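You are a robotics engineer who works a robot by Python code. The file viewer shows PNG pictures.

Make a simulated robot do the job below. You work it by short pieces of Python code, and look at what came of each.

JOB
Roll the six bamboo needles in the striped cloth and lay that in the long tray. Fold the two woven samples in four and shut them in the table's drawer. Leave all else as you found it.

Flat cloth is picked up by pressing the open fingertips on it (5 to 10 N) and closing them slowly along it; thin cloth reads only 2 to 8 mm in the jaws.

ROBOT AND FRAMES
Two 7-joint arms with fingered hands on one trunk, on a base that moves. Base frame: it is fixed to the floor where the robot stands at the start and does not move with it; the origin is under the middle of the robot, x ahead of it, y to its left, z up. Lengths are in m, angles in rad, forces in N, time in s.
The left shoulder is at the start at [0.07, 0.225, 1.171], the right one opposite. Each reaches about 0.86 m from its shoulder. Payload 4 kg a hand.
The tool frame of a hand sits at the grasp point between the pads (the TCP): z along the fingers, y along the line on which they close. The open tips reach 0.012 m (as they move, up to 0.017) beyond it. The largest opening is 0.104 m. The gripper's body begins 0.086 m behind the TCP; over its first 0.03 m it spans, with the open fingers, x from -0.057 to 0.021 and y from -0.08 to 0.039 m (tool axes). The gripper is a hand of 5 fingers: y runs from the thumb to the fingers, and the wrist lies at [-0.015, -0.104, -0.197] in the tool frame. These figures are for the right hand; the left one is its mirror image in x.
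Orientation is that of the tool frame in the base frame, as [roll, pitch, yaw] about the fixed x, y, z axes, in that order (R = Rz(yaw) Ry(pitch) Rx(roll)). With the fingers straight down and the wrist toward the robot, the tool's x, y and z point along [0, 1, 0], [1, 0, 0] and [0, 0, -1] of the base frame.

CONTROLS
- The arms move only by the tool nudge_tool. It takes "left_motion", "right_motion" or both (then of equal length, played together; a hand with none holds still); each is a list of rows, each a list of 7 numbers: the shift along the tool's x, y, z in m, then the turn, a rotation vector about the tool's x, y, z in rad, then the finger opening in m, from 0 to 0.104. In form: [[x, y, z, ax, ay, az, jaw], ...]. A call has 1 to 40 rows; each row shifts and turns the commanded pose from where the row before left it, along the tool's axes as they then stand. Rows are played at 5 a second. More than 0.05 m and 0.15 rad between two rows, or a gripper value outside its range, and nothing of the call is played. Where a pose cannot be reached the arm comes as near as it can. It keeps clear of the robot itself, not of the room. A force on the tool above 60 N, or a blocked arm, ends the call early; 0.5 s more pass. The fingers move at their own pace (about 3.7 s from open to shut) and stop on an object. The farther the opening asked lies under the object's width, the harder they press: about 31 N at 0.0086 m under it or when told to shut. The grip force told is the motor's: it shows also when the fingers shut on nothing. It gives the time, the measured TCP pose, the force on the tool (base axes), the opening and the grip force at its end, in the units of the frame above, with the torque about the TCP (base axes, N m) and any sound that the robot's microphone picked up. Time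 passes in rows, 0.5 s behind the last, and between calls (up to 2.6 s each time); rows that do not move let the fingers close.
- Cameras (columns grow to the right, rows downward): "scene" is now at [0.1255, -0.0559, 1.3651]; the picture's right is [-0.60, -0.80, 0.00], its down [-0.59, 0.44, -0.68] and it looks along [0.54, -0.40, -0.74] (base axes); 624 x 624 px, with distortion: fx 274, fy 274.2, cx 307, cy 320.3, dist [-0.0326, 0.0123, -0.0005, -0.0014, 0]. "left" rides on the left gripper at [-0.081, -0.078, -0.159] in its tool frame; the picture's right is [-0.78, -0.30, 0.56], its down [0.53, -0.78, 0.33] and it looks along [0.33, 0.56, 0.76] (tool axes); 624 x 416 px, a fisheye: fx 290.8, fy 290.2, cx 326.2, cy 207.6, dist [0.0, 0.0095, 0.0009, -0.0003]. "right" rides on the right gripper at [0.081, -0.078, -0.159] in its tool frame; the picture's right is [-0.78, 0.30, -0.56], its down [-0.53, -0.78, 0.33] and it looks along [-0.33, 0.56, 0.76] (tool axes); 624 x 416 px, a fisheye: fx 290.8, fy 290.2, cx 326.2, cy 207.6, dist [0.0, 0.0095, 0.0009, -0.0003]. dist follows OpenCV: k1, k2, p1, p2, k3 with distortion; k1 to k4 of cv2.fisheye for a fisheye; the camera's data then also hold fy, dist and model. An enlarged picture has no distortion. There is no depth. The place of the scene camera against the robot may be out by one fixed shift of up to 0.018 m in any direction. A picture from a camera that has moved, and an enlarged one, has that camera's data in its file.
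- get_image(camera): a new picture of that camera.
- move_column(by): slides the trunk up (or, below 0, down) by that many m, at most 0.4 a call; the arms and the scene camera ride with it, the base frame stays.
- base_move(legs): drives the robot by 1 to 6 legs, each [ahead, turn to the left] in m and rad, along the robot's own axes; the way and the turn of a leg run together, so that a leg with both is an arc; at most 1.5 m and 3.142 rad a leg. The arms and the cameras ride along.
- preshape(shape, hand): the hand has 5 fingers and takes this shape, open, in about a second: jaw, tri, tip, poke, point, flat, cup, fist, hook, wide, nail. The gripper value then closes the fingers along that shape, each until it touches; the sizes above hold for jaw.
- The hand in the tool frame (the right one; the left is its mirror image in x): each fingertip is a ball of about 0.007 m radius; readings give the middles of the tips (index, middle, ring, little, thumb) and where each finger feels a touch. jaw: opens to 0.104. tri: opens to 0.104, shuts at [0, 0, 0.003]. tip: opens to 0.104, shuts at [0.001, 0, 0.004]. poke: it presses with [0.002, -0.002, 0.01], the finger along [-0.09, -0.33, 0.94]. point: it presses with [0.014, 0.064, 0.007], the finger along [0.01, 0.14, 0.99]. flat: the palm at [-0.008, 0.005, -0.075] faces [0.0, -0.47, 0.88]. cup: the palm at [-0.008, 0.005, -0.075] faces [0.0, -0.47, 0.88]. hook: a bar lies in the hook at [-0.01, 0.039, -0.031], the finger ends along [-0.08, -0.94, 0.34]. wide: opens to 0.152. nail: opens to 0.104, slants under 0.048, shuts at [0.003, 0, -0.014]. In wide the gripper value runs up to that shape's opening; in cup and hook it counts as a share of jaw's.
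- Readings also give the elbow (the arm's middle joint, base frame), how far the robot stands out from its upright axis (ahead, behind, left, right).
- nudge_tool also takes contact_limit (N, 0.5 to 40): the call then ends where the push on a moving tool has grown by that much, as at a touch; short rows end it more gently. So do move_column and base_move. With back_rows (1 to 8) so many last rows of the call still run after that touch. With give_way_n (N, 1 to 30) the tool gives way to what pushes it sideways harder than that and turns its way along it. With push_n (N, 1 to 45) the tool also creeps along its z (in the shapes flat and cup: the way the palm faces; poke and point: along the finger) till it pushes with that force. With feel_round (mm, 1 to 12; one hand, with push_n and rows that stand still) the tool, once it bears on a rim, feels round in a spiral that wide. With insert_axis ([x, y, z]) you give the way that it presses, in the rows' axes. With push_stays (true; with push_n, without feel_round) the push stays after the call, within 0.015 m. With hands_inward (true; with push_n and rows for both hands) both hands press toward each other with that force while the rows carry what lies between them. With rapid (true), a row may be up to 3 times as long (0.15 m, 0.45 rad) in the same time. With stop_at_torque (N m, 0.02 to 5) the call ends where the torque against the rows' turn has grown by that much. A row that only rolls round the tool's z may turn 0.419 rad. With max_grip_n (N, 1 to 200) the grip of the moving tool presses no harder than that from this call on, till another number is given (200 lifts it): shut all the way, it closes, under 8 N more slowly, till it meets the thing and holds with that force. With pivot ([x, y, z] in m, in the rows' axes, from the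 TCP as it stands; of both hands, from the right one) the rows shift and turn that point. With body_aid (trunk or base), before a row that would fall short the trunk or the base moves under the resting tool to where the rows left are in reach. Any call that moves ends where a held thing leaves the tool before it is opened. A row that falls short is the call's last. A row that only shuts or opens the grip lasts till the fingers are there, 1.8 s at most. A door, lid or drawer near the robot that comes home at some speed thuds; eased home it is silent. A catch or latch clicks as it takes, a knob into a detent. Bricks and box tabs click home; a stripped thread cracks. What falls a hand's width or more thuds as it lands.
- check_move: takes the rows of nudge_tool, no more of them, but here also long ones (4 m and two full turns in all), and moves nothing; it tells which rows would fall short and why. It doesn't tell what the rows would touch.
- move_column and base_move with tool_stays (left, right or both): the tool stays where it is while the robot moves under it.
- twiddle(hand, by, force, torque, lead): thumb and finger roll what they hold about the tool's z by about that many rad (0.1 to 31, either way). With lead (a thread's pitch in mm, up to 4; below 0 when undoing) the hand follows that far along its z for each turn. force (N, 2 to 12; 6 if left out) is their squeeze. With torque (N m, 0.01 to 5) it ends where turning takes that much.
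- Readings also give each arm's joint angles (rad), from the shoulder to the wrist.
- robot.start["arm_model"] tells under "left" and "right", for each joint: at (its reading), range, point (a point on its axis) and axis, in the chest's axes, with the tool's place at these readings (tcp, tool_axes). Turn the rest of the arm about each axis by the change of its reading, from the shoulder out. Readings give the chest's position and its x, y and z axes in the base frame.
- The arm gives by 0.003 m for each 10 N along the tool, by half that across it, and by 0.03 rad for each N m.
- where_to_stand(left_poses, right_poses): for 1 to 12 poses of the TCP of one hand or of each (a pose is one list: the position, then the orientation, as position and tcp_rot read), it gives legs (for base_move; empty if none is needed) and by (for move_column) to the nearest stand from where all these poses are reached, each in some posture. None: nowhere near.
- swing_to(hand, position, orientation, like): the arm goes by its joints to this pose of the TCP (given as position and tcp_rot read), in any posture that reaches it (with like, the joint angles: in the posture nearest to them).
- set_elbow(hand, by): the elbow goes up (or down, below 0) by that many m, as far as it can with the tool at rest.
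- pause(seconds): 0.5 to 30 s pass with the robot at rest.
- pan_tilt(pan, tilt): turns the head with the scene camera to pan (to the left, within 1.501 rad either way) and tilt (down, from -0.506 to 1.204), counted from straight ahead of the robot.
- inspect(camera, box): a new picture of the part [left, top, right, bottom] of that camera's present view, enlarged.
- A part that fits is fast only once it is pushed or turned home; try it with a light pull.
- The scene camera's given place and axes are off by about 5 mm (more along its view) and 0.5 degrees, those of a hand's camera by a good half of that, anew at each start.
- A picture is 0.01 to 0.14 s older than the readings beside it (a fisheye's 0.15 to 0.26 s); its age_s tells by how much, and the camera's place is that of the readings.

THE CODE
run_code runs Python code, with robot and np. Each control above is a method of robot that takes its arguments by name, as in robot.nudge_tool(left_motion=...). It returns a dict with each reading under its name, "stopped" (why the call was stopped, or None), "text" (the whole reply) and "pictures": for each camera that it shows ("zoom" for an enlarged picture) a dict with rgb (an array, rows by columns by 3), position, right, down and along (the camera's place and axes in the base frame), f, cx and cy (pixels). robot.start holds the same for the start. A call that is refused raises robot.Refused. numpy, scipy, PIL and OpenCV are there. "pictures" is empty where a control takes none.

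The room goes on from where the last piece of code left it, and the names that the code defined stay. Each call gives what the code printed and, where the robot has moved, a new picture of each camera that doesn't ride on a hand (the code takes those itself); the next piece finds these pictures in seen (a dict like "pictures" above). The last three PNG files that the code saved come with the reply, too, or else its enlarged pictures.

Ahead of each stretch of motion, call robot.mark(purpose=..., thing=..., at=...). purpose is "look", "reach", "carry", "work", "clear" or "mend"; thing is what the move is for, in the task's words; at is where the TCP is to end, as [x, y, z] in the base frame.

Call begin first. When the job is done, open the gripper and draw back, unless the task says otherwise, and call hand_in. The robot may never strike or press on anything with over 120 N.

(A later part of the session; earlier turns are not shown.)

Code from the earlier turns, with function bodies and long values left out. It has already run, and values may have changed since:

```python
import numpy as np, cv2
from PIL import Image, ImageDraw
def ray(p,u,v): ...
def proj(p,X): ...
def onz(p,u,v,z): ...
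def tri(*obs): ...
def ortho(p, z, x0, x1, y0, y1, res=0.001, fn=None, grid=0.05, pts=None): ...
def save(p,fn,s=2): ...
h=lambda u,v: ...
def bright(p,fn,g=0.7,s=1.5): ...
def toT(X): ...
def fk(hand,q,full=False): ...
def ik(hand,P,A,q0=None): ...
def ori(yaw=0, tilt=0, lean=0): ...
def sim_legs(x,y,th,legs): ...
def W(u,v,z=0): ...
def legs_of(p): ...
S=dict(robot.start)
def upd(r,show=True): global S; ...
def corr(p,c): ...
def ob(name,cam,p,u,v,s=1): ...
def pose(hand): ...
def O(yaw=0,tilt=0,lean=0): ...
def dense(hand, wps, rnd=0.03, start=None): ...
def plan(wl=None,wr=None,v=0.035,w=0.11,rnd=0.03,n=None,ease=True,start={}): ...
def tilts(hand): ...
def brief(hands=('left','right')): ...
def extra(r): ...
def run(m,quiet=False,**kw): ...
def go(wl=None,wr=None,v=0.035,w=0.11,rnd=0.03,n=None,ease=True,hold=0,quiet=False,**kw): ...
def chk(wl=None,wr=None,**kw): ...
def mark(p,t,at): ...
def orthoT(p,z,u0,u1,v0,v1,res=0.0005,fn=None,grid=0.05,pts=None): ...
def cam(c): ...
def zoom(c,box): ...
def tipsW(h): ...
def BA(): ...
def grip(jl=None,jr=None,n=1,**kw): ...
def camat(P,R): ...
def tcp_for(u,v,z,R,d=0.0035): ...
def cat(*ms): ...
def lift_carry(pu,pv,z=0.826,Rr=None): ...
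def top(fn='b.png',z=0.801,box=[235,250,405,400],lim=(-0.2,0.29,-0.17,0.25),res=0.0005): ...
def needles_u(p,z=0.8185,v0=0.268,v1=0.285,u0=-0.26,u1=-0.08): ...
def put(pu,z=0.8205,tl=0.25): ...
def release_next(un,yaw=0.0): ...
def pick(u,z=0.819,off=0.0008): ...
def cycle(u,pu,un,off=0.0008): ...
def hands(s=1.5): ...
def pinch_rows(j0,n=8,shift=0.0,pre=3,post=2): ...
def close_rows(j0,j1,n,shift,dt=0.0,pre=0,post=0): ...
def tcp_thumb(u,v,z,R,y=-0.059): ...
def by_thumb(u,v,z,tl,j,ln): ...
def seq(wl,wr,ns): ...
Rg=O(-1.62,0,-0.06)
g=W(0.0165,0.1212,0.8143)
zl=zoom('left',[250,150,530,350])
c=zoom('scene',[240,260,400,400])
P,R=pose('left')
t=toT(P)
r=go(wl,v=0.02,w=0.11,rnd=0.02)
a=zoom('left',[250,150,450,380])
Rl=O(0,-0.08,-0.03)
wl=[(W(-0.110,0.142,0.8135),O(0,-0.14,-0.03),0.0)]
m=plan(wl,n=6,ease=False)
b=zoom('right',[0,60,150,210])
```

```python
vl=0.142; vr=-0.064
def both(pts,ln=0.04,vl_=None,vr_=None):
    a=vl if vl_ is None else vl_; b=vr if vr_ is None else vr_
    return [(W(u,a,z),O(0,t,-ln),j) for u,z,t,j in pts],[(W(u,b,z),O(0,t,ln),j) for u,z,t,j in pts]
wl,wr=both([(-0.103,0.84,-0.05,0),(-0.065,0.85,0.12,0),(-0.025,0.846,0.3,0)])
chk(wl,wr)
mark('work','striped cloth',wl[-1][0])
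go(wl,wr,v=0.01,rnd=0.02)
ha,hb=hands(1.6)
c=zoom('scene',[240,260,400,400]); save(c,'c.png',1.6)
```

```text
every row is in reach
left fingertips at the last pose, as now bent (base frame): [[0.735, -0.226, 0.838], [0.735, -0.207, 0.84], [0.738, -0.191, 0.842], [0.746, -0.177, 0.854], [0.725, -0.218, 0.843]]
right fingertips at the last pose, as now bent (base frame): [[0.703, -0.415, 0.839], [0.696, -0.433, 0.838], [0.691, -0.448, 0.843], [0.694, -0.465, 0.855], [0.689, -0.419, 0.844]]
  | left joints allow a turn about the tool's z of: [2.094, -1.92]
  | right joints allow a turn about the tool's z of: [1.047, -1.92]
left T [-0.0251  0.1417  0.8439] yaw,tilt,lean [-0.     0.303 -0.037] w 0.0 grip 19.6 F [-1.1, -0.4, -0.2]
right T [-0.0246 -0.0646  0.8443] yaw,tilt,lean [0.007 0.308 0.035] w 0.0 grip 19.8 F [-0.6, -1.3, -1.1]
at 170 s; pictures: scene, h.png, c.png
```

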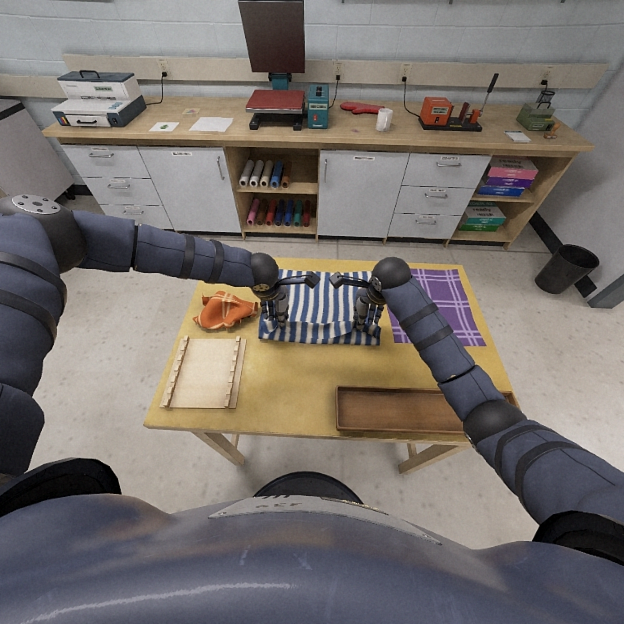

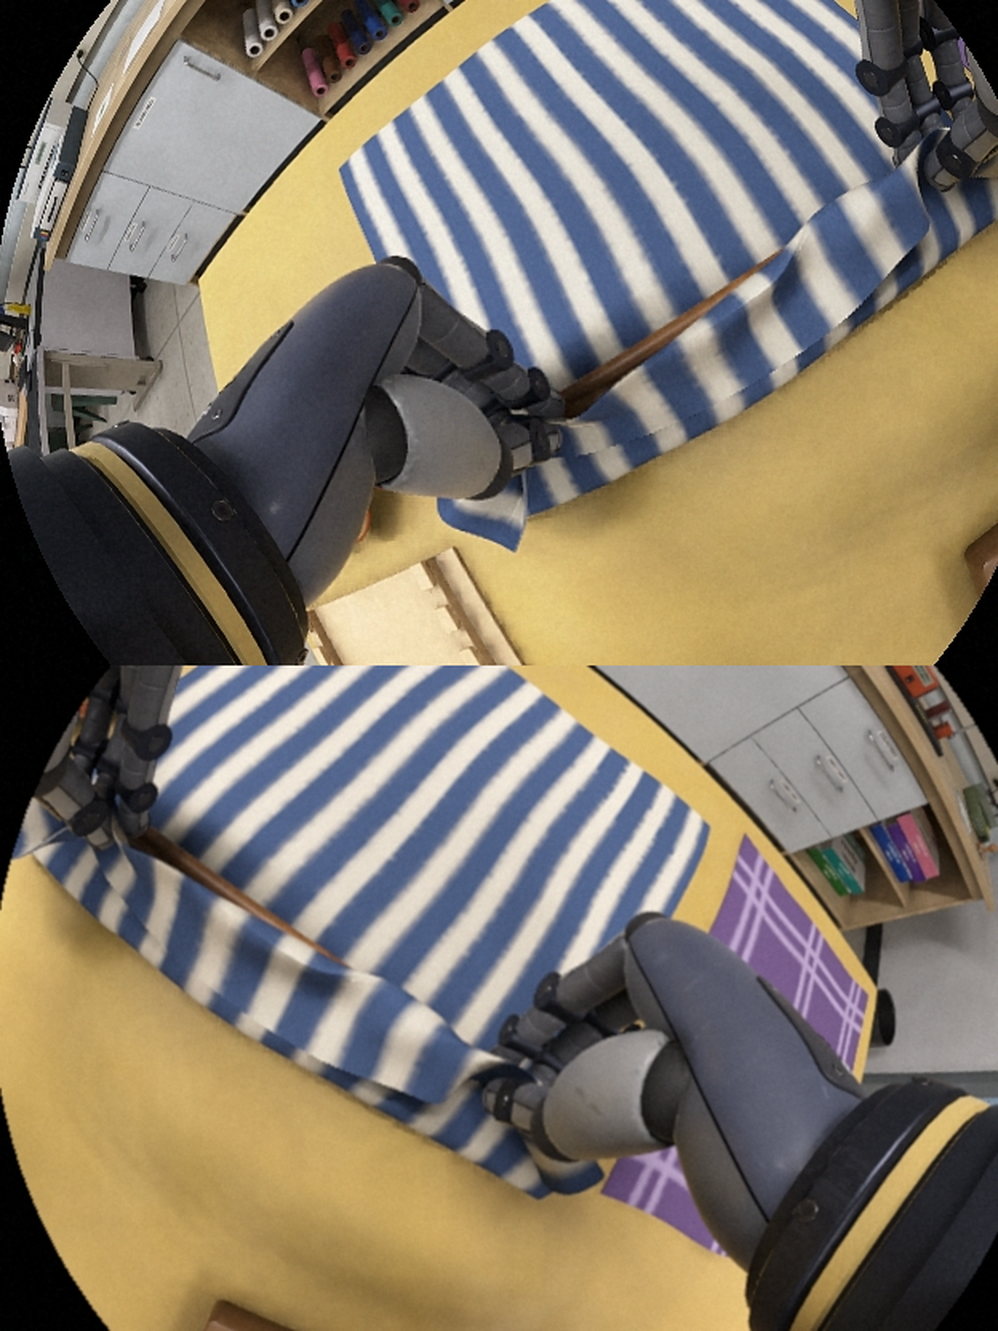

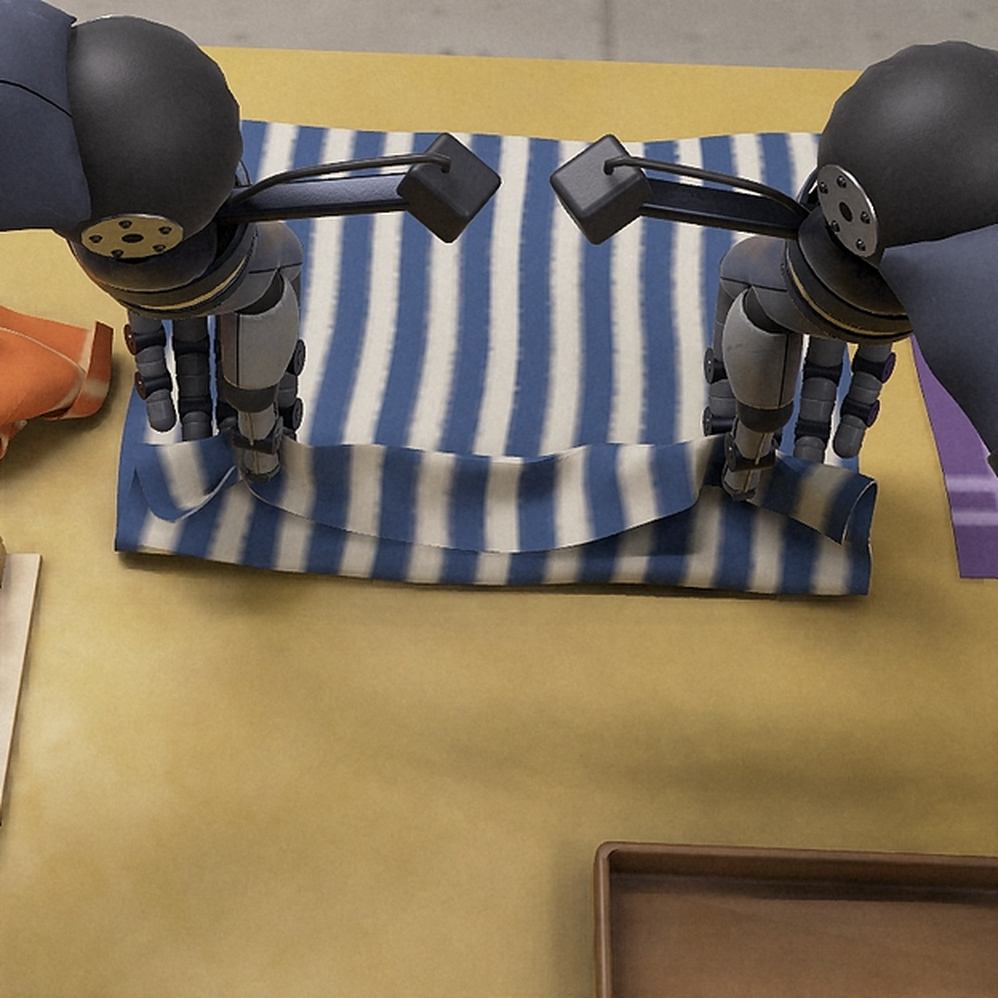

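```python
print('far needle edge',toT(onz(ha,680/1.6,317/1.6,0.809)),toT(onz(hb,240/1.6,(890-665.6)/1.6,0.809)),'crease',toT(onz(c,200/1.6,560/1.6,0.808)),toT(onz(c,480/1.6,585/1.6,0.808)),toT(onz(c,760/1.6,593/1.6,0.808)))
wl,wr=both([(0.01,0.843,0.3,0),(0.036,0.83,0.25,0)])
chk(wl,wr)
mark('work','striped cloth',wl[-1][0])
go(wl,wr,v=0.008,rnd=0.02)
ha,hb=hands(1.6)
c=zoom('scene',[240,260,400,400]); save(c,'c.png',1.6)
```

```text
far needle edge [-0.0107  0.0693  0.809 ] [-0.0123  0.0812  0.809 ] crease [-0.0589  0.1676  0.808 ] [-0.0651  0.0454  0.808 ] [-0.0627 -0.0753  0.808 ]
every row is in reach
left fingertips at the last pose, as now bent (base frame): [[0.795, -0.237, 0.824], [0.795, -0.217, 0.825], [0.798, -0.201, 0.828], [0.805, -0.188, 0.839], [0.785, -0.228, 0.829]]
right fingertips at the last pose, as now bent (base frame): [[0.763, -0.425, 0.825], [0.757, -0.441, 0.823], [0.751, -0.459, 0.829], [0.753, -0.475, 0.841], [0.749, -0.429, 0.829]]
  | left joints allow a turn about the tool's z of: [1.571, -1.396]
  | right joints allow a turn about the tool's z of: [1.396, -1.396]
left T [0.0363 0.1427 0.8298] yaw,tilt,lean [ 0.004  0.25  -0.041] w 0.0 grip 19.9 F [-0.7, 0.6, -0.4]
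right T [ 0.036  -0.0632  0.8302] yaw,tilt,lean [-0.006  0.249  0.047] w 0.0 grip 20.4 F [-0.7, -0.6, -1.5]
at 173 s; pictures: scene, h.png, c.png
```

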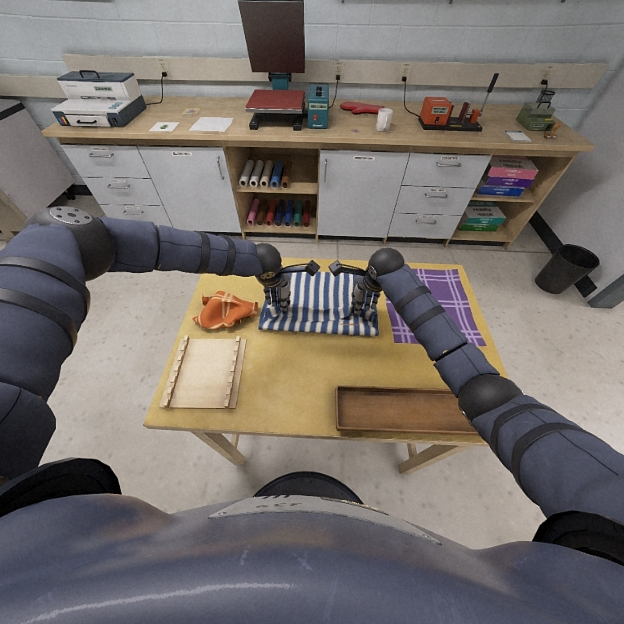

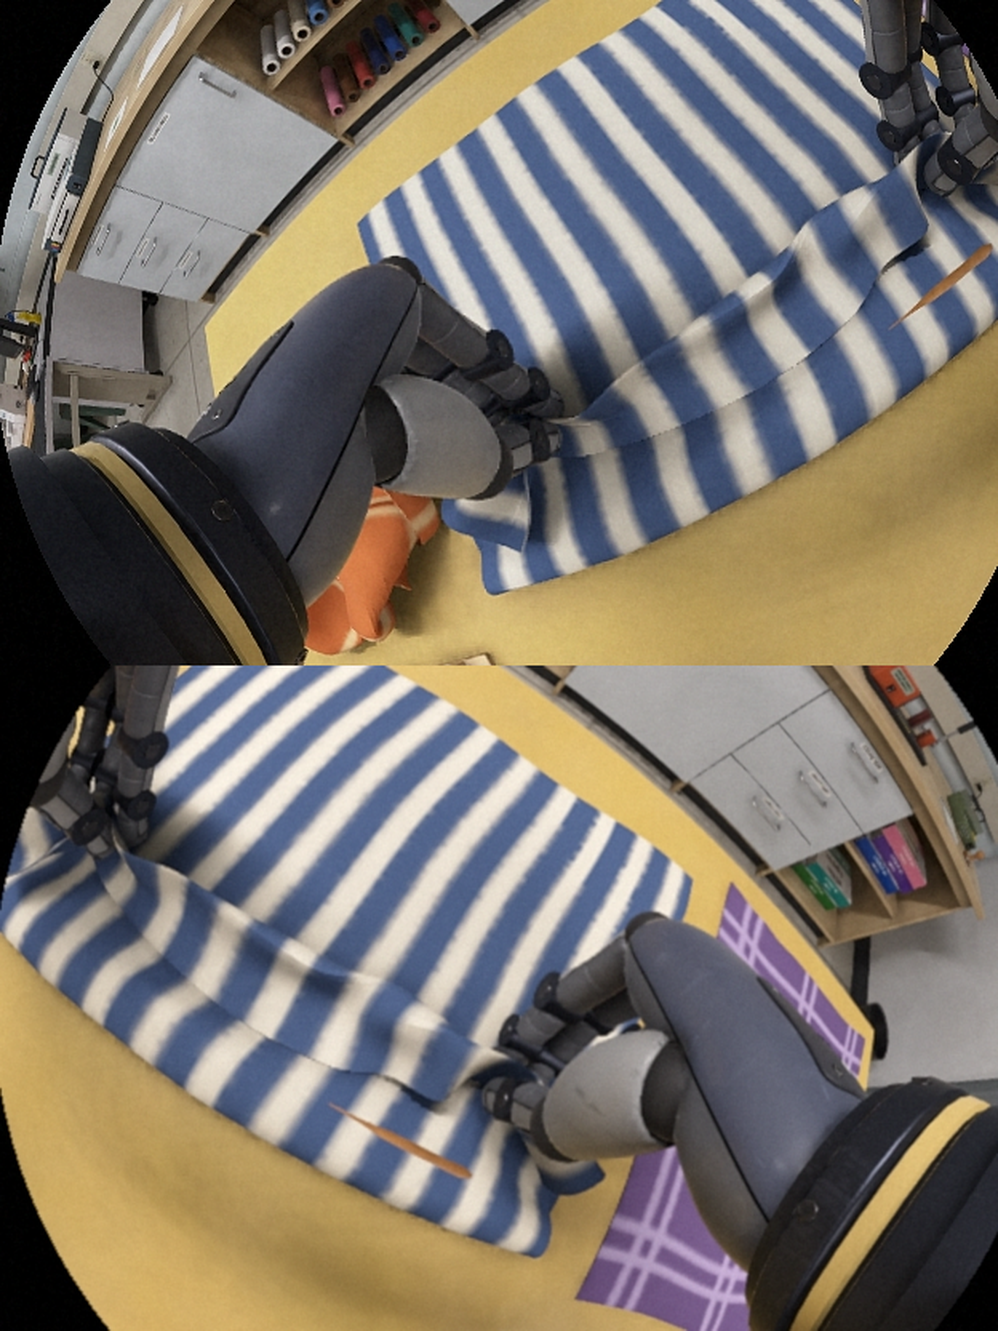

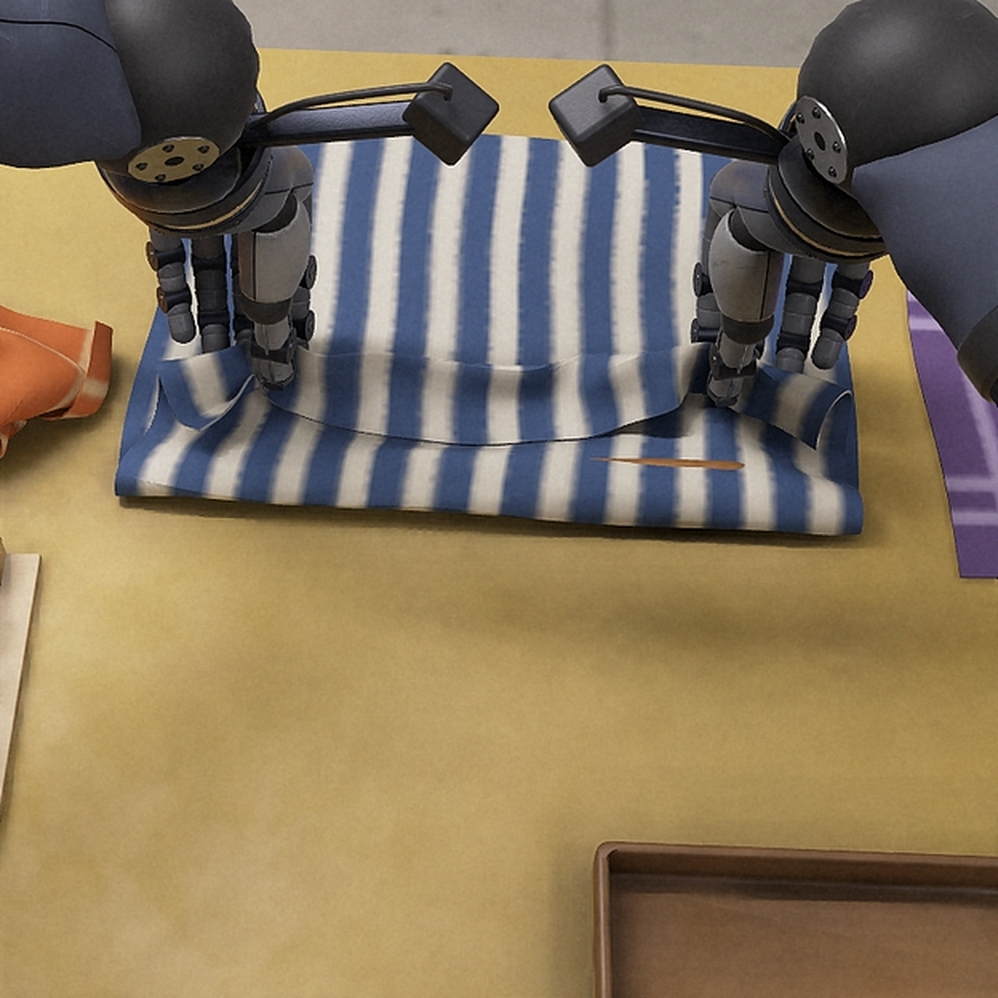

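```python
a=zoom('right',[170,220,380,390]); save(a,'a.png',1.5)
b=zoom('left',[500,100,624,260]); save(b,'b.png',1.5)
print('needle show',toT(tri((ha,985/1.6,248/1.6),(hb,468/1.6,(1174-665.6)/1.6),(c,742/1.6,466/1.6))[0]),toT(tri((ha,890/1.6,328/1.6),(hb,331/1.6,(1104-665.6)/1.6),(c,591/1.6,459/1.6))[0]))
print('crease',toT(onz(c,200/1.6,497/1.6,0.808)),toT(onz(c,480/1.6,515/1.6,0.808)),toT(onz(c,760/1.6,531/1.6,0.808)))
orthoT(hb,0.815,-0.08,0.1,-0.16,0.25,res=0.0004,fn='c.png',grid=0.02)
```

```text
needle show [-0.0029 -0.0687  0.815 ] [-0.004  -0.0028  0.819 ]
crease [-0.0259  0.1715  0.808 ] [-0.0289  0.0462  0.808 ] [-0.0308 -0.0776  0.808 ]
at 173 s; pictures: a.png, b.png, c.png
```

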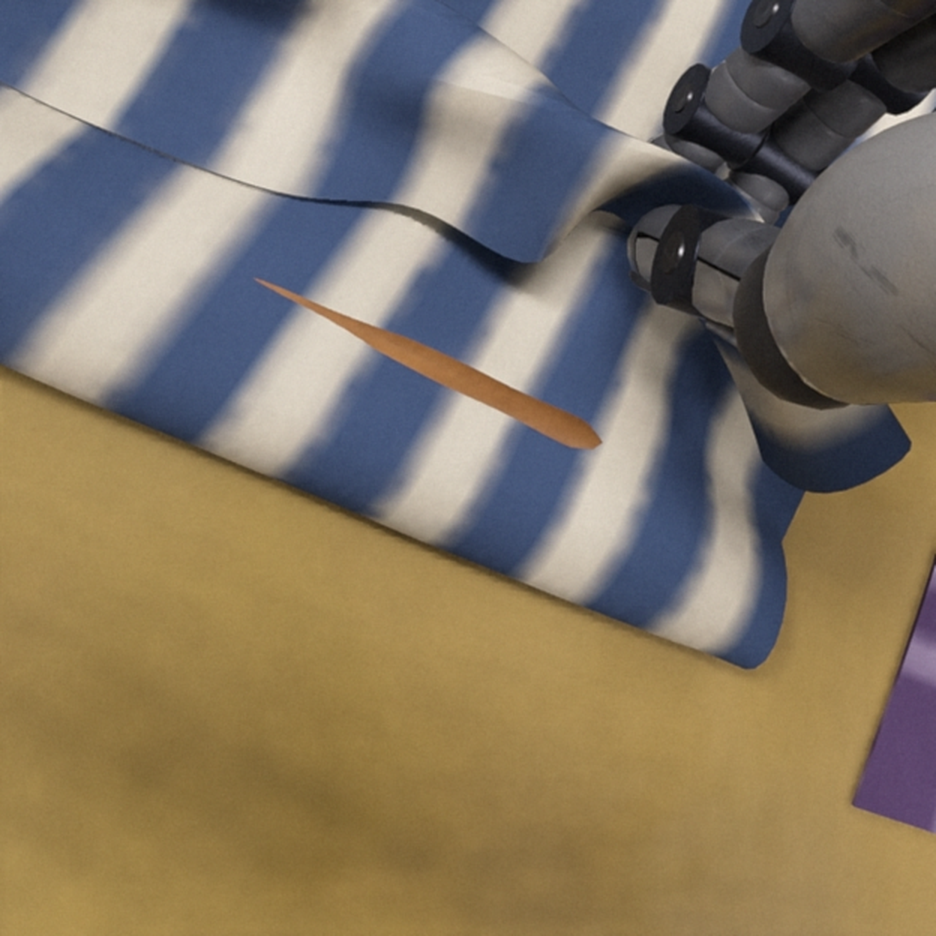

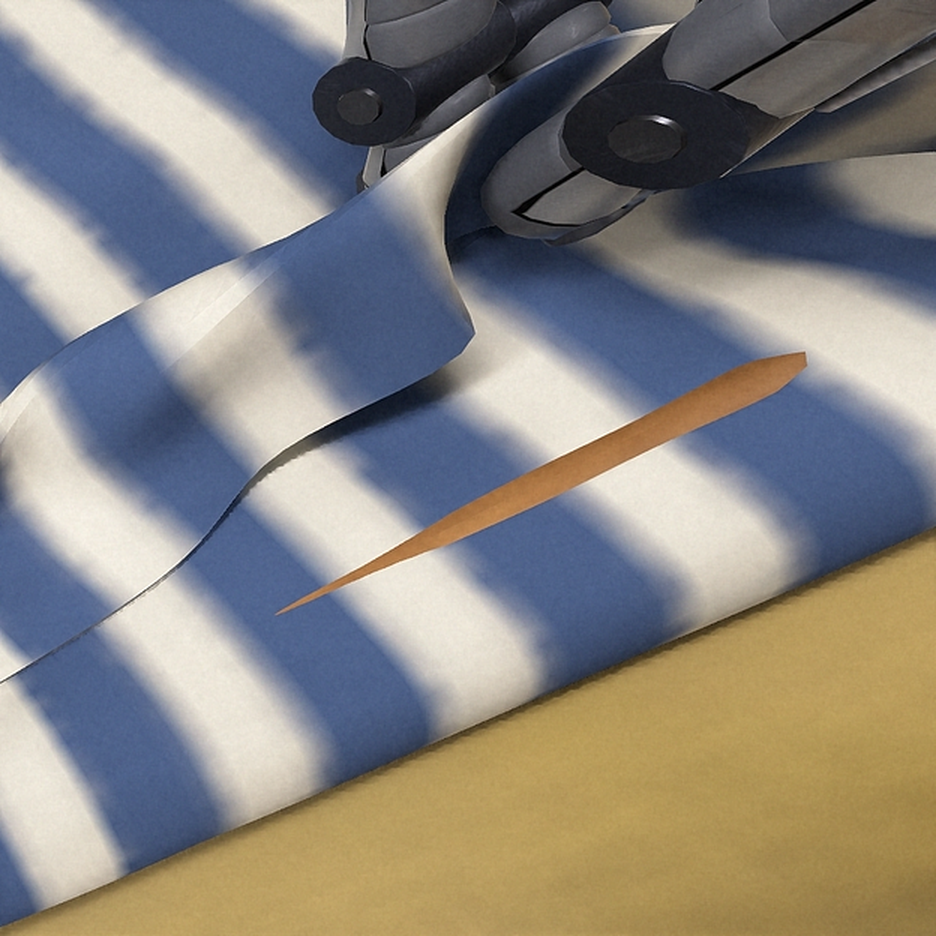

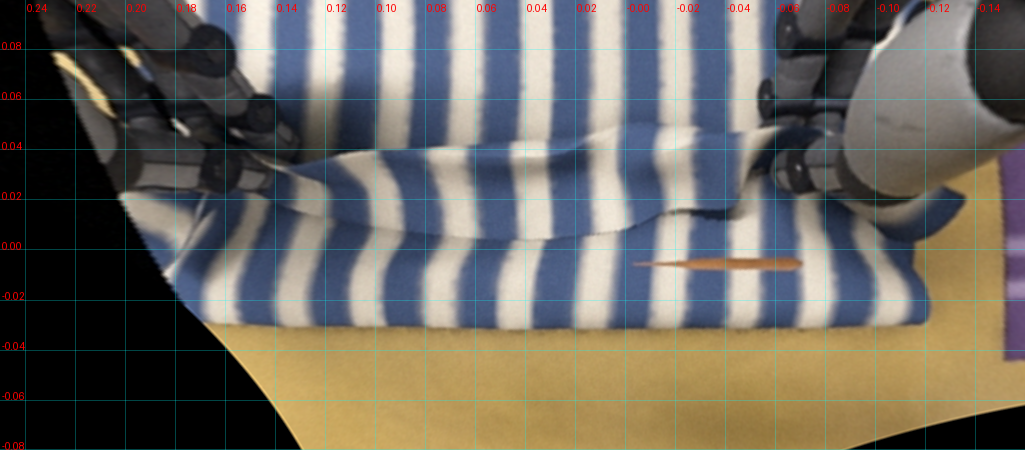

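```python
wl,wr=both([(0.048,0.826,0.22,0),(0.055,0.816,0.2,0)])
mark('work','striped cloth',wl[-1][0])
go(wl,wr,v=0.006,rnd=0.01,quiet=True)
wl,wr=both([(0.061,0.8165,0.18,0.014),(0.083,0.818,0.15,0.026),(0.088,0.845,0.1,0.04)])
chk(wl,wr)
mark('clear','striped cloth',wl[-1][0])
run(seq(wl,wr,[3,4,3]),quiet=True)
vl=0.040+0.09; vr=0.040-0.09
wl,wr=both([(0.06,0.865,0.05,0.07),(0.025,0.855,0.0,0.09)],ln=0.11)
chk(wl,wr)
mark('reach','striped cloth',wl[-1][0])
go(wl,wr,n=9)
ha,hb=hands(1.6)
c=zoom('scene',[240,260,400,400]); save(c,'c.png',1.6)
```

```text
every row is in reach
left fingertips at the last pose, as now bent (base frame): [[0.847, -0.248, 0.839], [0.847, -0.227, 0.84], [0.849, -0.211, 0.842], [0.855, -0.198, 0.855], [0.837, -0.239, 0.842]]
right fingertips at the last pose, as now bent (base frame): [[0.814, -0.437, 0.84], [0.809, -0.452, 0.837], [0.801, -0.469, 0.843], [0.802, -0.485, 0.855], [0.8, -0.439, 0.842]]
every row is in reach
left fingertips at the last pose, as now bent (base frame): [[0.805, -0.25, 0.851], [0.808, -0.234, 0.85], [0.812, -0.217, 0.851], [0.816, -0.202, 0.862], [0.753, -0.233, 0.852]]
right fingertips at the last pose, as now bent (base frame): [[0.776, -0.414, 0.851], [0.773, -0.431, 0.849], [0.77, -0.448, 0.851], [0.77, -0.464, 0.862], [0.721, -0.411, 0.851]]
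  | left joints allow a turn about the tool's z of: [0.873, -2.269]
  | right joints allow a turn about the tool's z of: [1.571, -2.094]
left T [0.0255 0.1297 0.8553] yaw,tilt,lean [-0.003 -0.    -0.106] w 0.0892 grip 0.0 F [1.3, 0.4, 0.0]
right T [ 0.0262 -0.0497  0.8544] yaw,tilt,lean [-0.     0.     0.108] w 0.0896 grip 0.0 F [0.2, -0.6, -0.7]
at 180 s; pictures: scene, h.png, c.png
```

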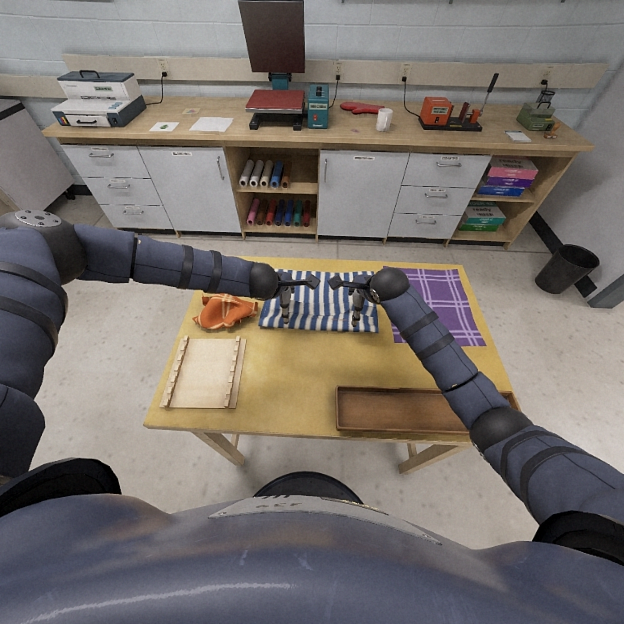

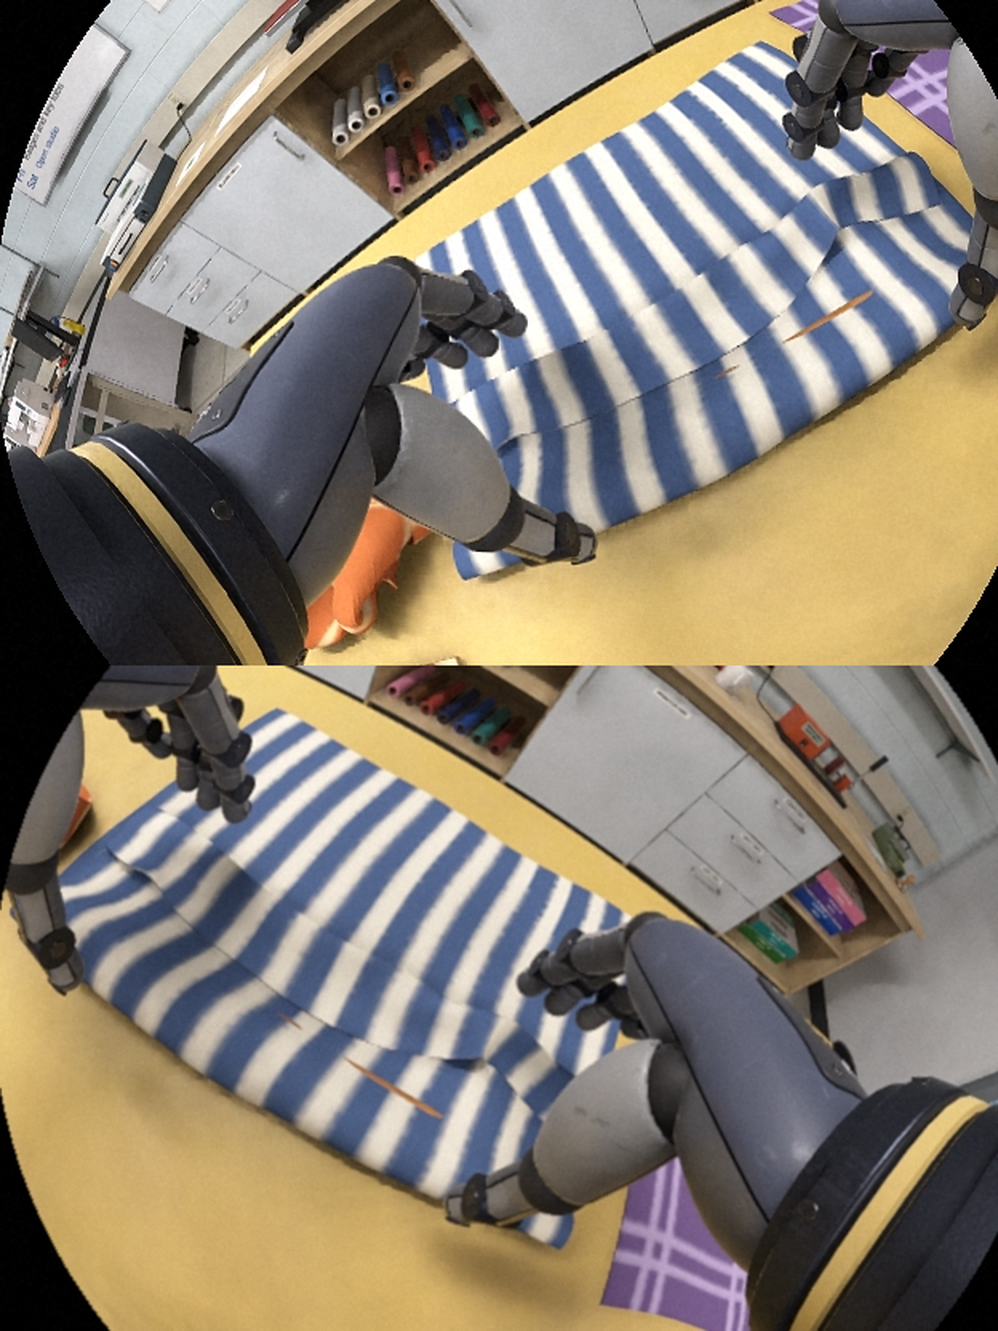

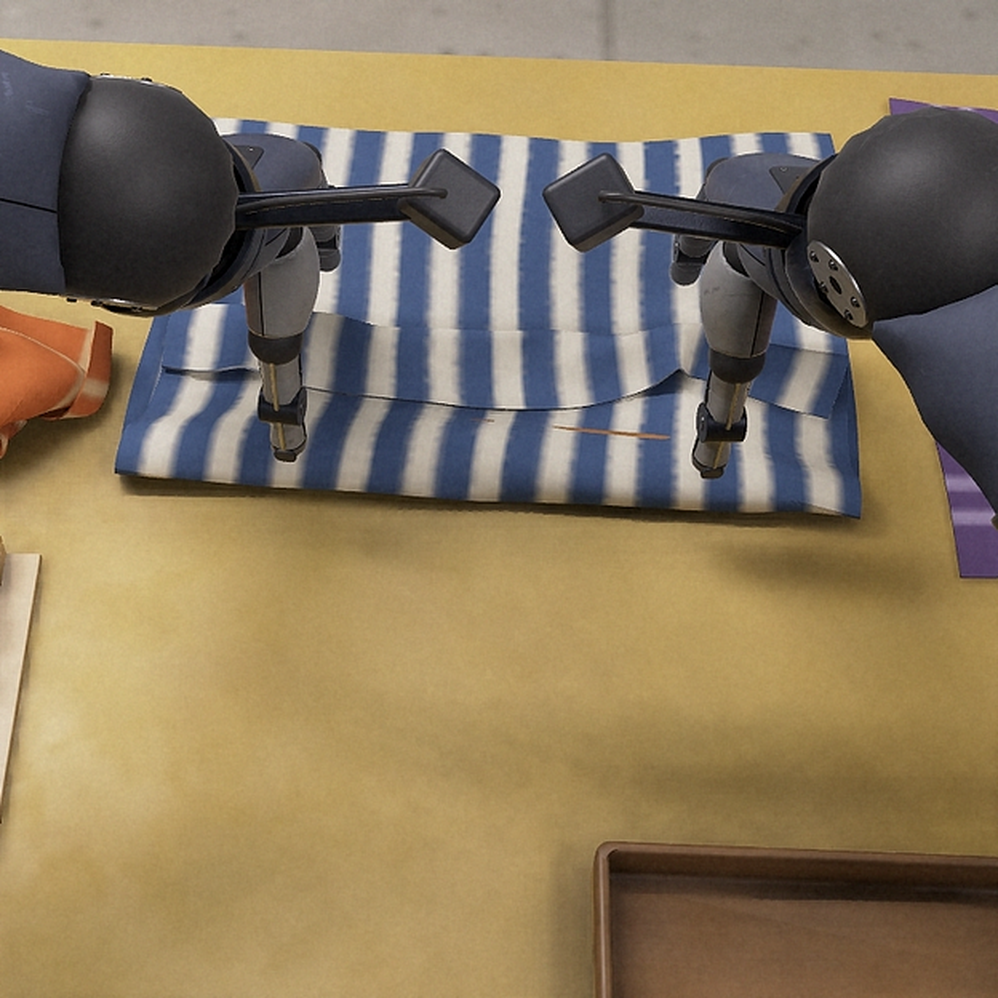

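```python
A=np.array(orthoT(c,0.81,-0.06,0.13,-0.16,0.24,res=0.0004,grid=0.02))
B=np.array(orthoT(zoom('left',[230,20,624,400]),0.81,-0.06,0.13,-0.16,0.24,res=0.0004,grid=0.02))
D=np.array(orthoT(zoom('right',[0,20,400,400]),0.81,-0.06,0.13,-0.16,0.24,res=0.0004,grid=0.02))
Image.fromarray(np.concatenate([A,B,D],0)).save('a.png')
print(toT(ha['position']),toT(hb['position']),toT(c['position']))
print('show',toT(tri((ha,870/1.6,294/1.6),(hb,440/1.6,(1114-665.6)/1.6),(c,668/1.6,438/1.6))[0]))
```

```text
[-0.0474  0.0668  1.0238] [-0.0497  0.0111  1.0199] [-0.4472  0.058   1.4379]
show [ 0.018  -0.0381  0.8064]
at 180 s; pictures: a.png
```

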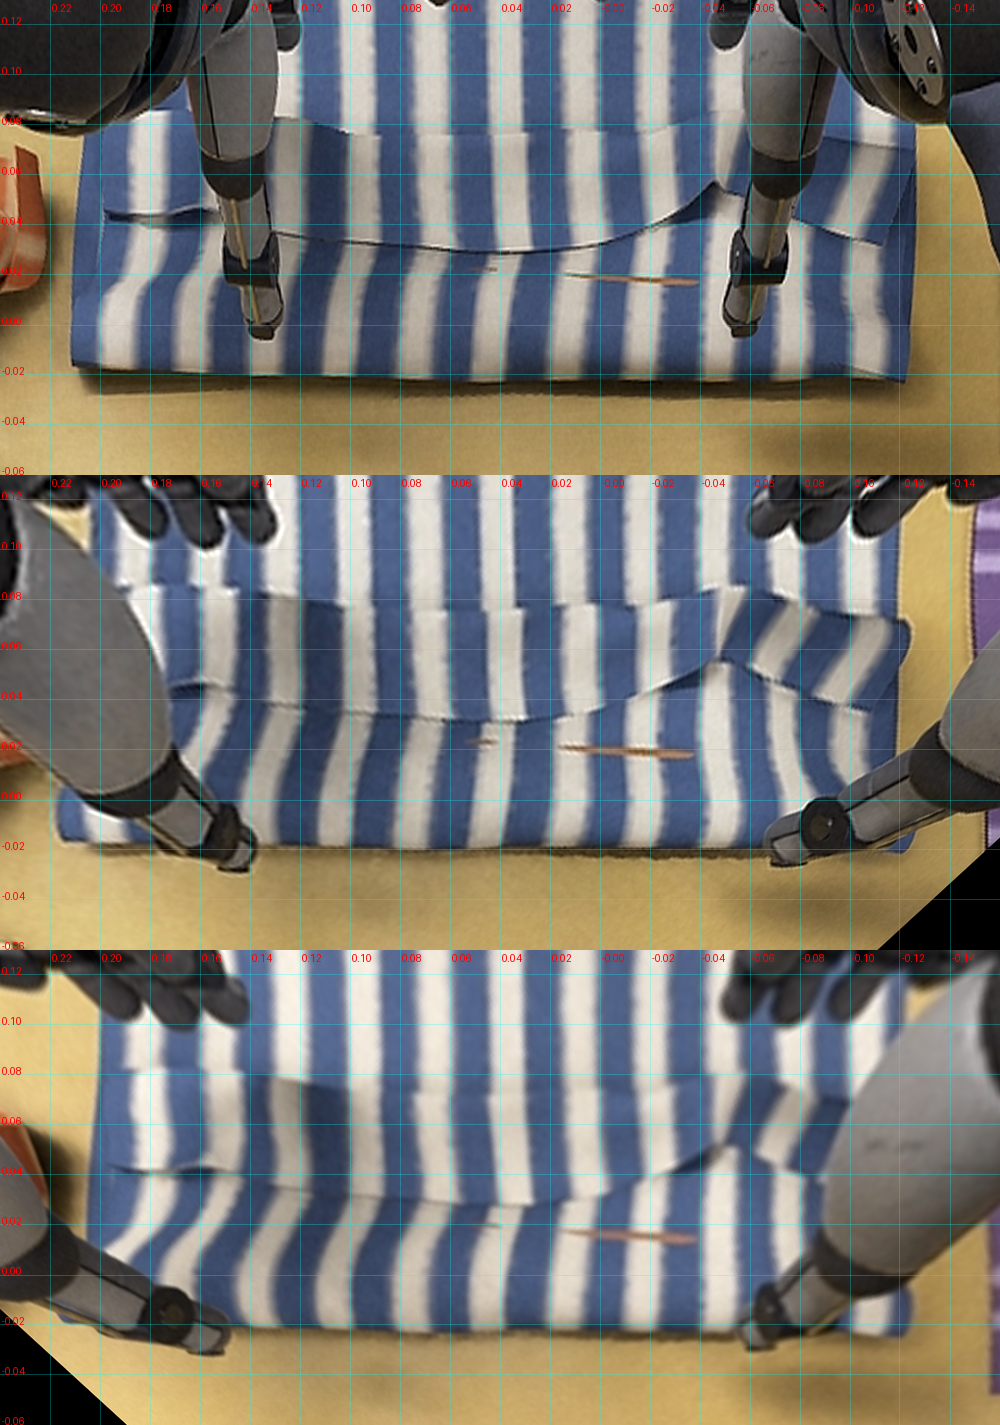

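```python
def ft(F,T,v,ln):
    # finger middle F=(u,z), thumb middle T=(u,z)
    d=np.array(F)-np.array(T); sp=np.linalg.norm(d); tl=np.arctan2(-d[1],d[0])-0.001/sp; j=max(0.0,sp-0.015)
    R=O(0,tl,ln); mid=(np.array(F)+np.array(T))/2
    return (W(mid[0],v,mid[1])-0.0033*R[:,2],R,float(min(j,0.104)))
def FT(lst,ln=0.11): return [ft(F,T,vl,-ln) for F,T in lst],[ft(F,T,vr,ln) for F,T in lst]
wl,wr=FT([((0.040,0.835),(-0.035,0.835)),((0.038,0.8135),(-0.034,0.8135))])
mark('reach','striped cloth',wl[-1][0])
run(seq(wl,wr,[4,4]),quiet=True)
j=wl[-1][2]
run({'left_motion':[[0,0,0,0,0,0,j]]*4,'right_motion':[[0,0,0,0,0,0,j]]*4},push_n=4)
def tipsT(): 
    for h in ('left','right'): print(h,[toT(x)[[0,2]] for x in tipsW(h)[[0,1,2,4]]])
tipsT()
ha,hb=hands(1.6)
```

```text
| left_mean force: [0.78, -0.11, 1.52]
  | right_mean force: [0.35, -0.74, 1.61]
  | right_touch: [-, -, -, -, [-0.0056, -0.0386, 0.011]]
  | left joints allow a turn about the tool's z of: [2.618, -2.618]
  | right joints allow a turn about the tool's z of: [1.222, -2.269]
left T [0.0012 0.1302 0.8137] yaw,tilt,lean [-0.006 -0.022 -0.113] w 0.0574 grip 0.0 F [0.8, -0.9, 2.1]
right T [ 0.0028 -0.0492  0.8121] yaw,tilt,lean [ 0.003 -0.025  0.11 ] w 0.0567 grip 0.0 F [0.1, -0.6, 4.7]
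left [array([0.0371, 0.8113]), array([0.0369, 0.8094]), array([0.0379, 0.8107]), array([-0.0344,  0.8101])]
right [array([0.0374, 0.8095]), array([0.0385, 0.8077]), array([0.0394, 0.809 ]), array([-0.0329,  0.8086])]
at 183 s; pictures: scene, h.png
```

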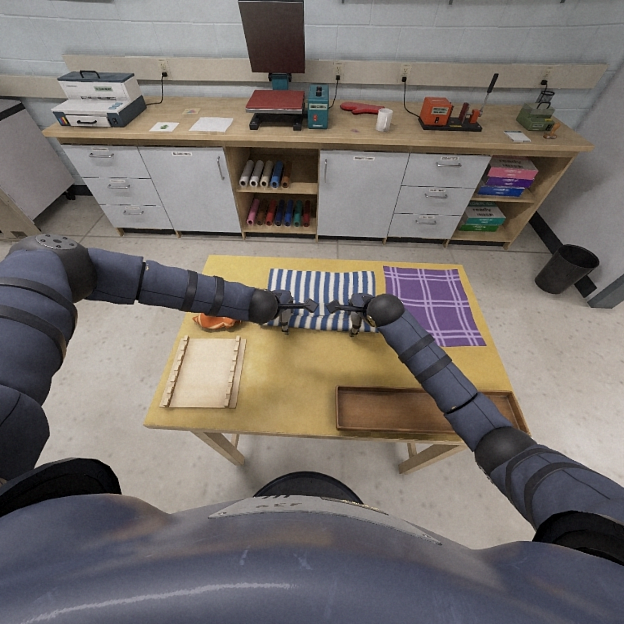

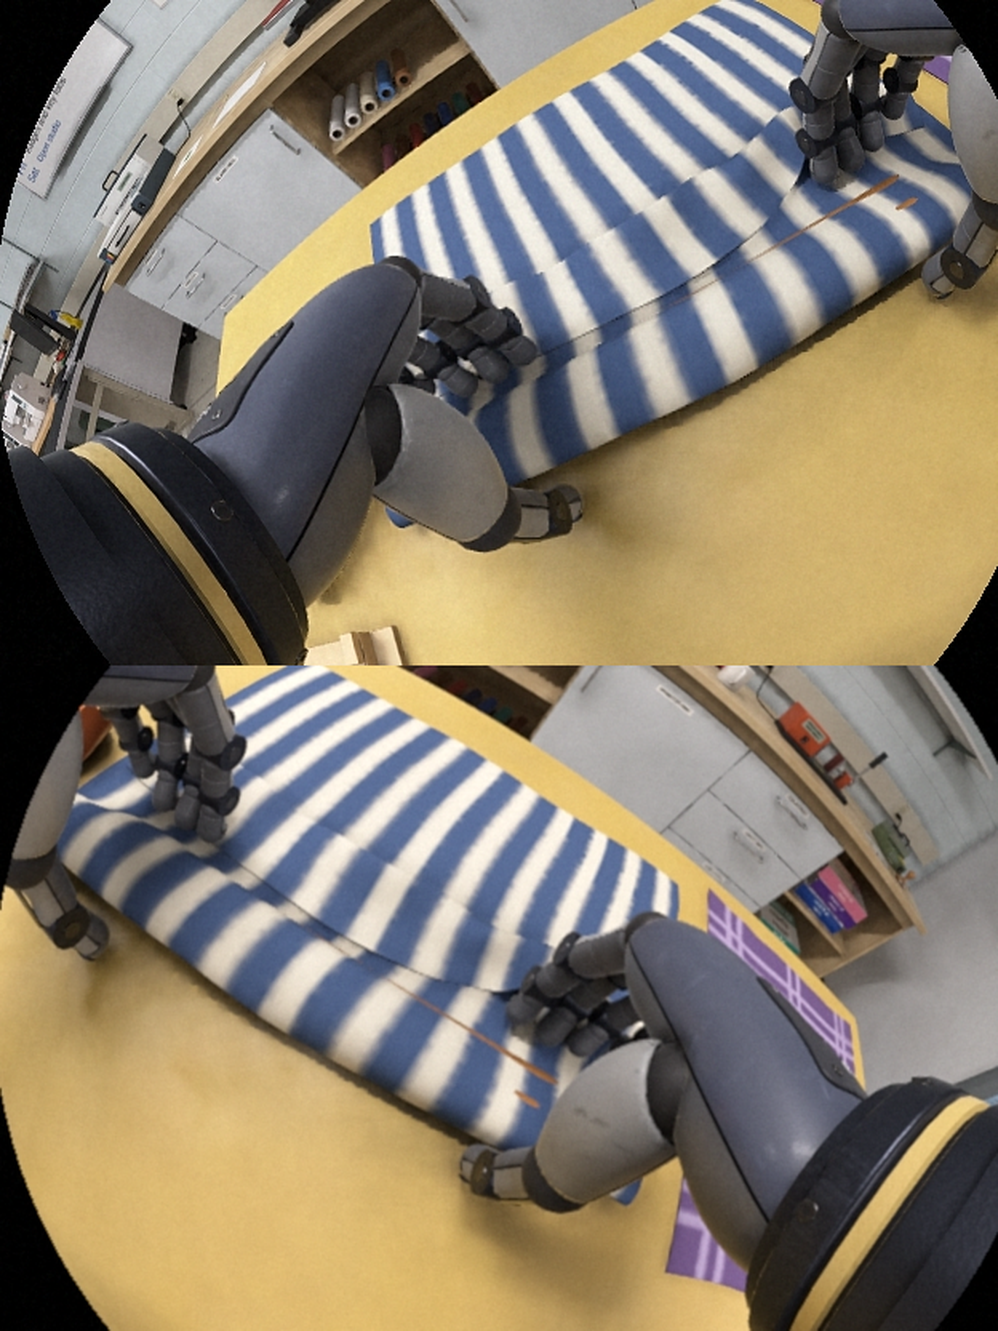

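```python
F=(0.037,0.8092)
wl,wr=FT([(F,(-0.024,0.8105)),(F,(-0.012,0.815)),(F,(-0.002,0.823))])
chk(wl,wr)
mark('work','striped cloth',wl[-1][0])
run(seq(wl,wr,[3,4,4]),max_grip_n=8)
tipsT()
ha,hb=hands(1.6)
c=zoom('scene',[240,260,400,360]); save(c,'c.png',1.6)
```

```text
every row is in reach
left fingertips at the last pose, as now bent (base frame): [[0.805, -0.251, 0.804], [0.808, -0.234, 0.802], [0.812, -0.218, 0.804], [0.82, -0.204, 0.813], [0.739, -0.23, 0.826]]
right fingertips at the last pose, as now bent (base frame): [[0.773, -0.413, 0.801], [0.77, -0.43, 0.8], [0.769, -0.447, 0.801], [0.771, -0.464, 0.81], [0.705, -0.409, 0.824]]
  | left joints allow a turn about the tool's z of: [1.571, -1.396]
  | right joints allow a turn about the tool's z of: [1.396, -1.396]
left T [0.0199 0.1304 0.8195] yaw,tilt,lean [ 0.007  0.322 -0.109] w 0.0241 grip 5.2 F [0.3, 0.3, 2.7]
right T [ 0.0182 -0.05    0.8173] yaw,tilt,lean [-0.004  0.318  0.108] w 0.0231 grip 1.8 F [1.0, -0.3, 1.6]
left [array([0.036 , 0.8109]), array([0.0382, 0.81  ]), array([0.0363, 0.8107]), array([0.0079, 0.8214])]
right [array([0.0332, 0.8083]), array([0.036 , 0.8071]), array([0.0335, 0.8093]), array([0.004 , 0.8193])]
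at 187 s; pictures: scene, h.png, c.png
```

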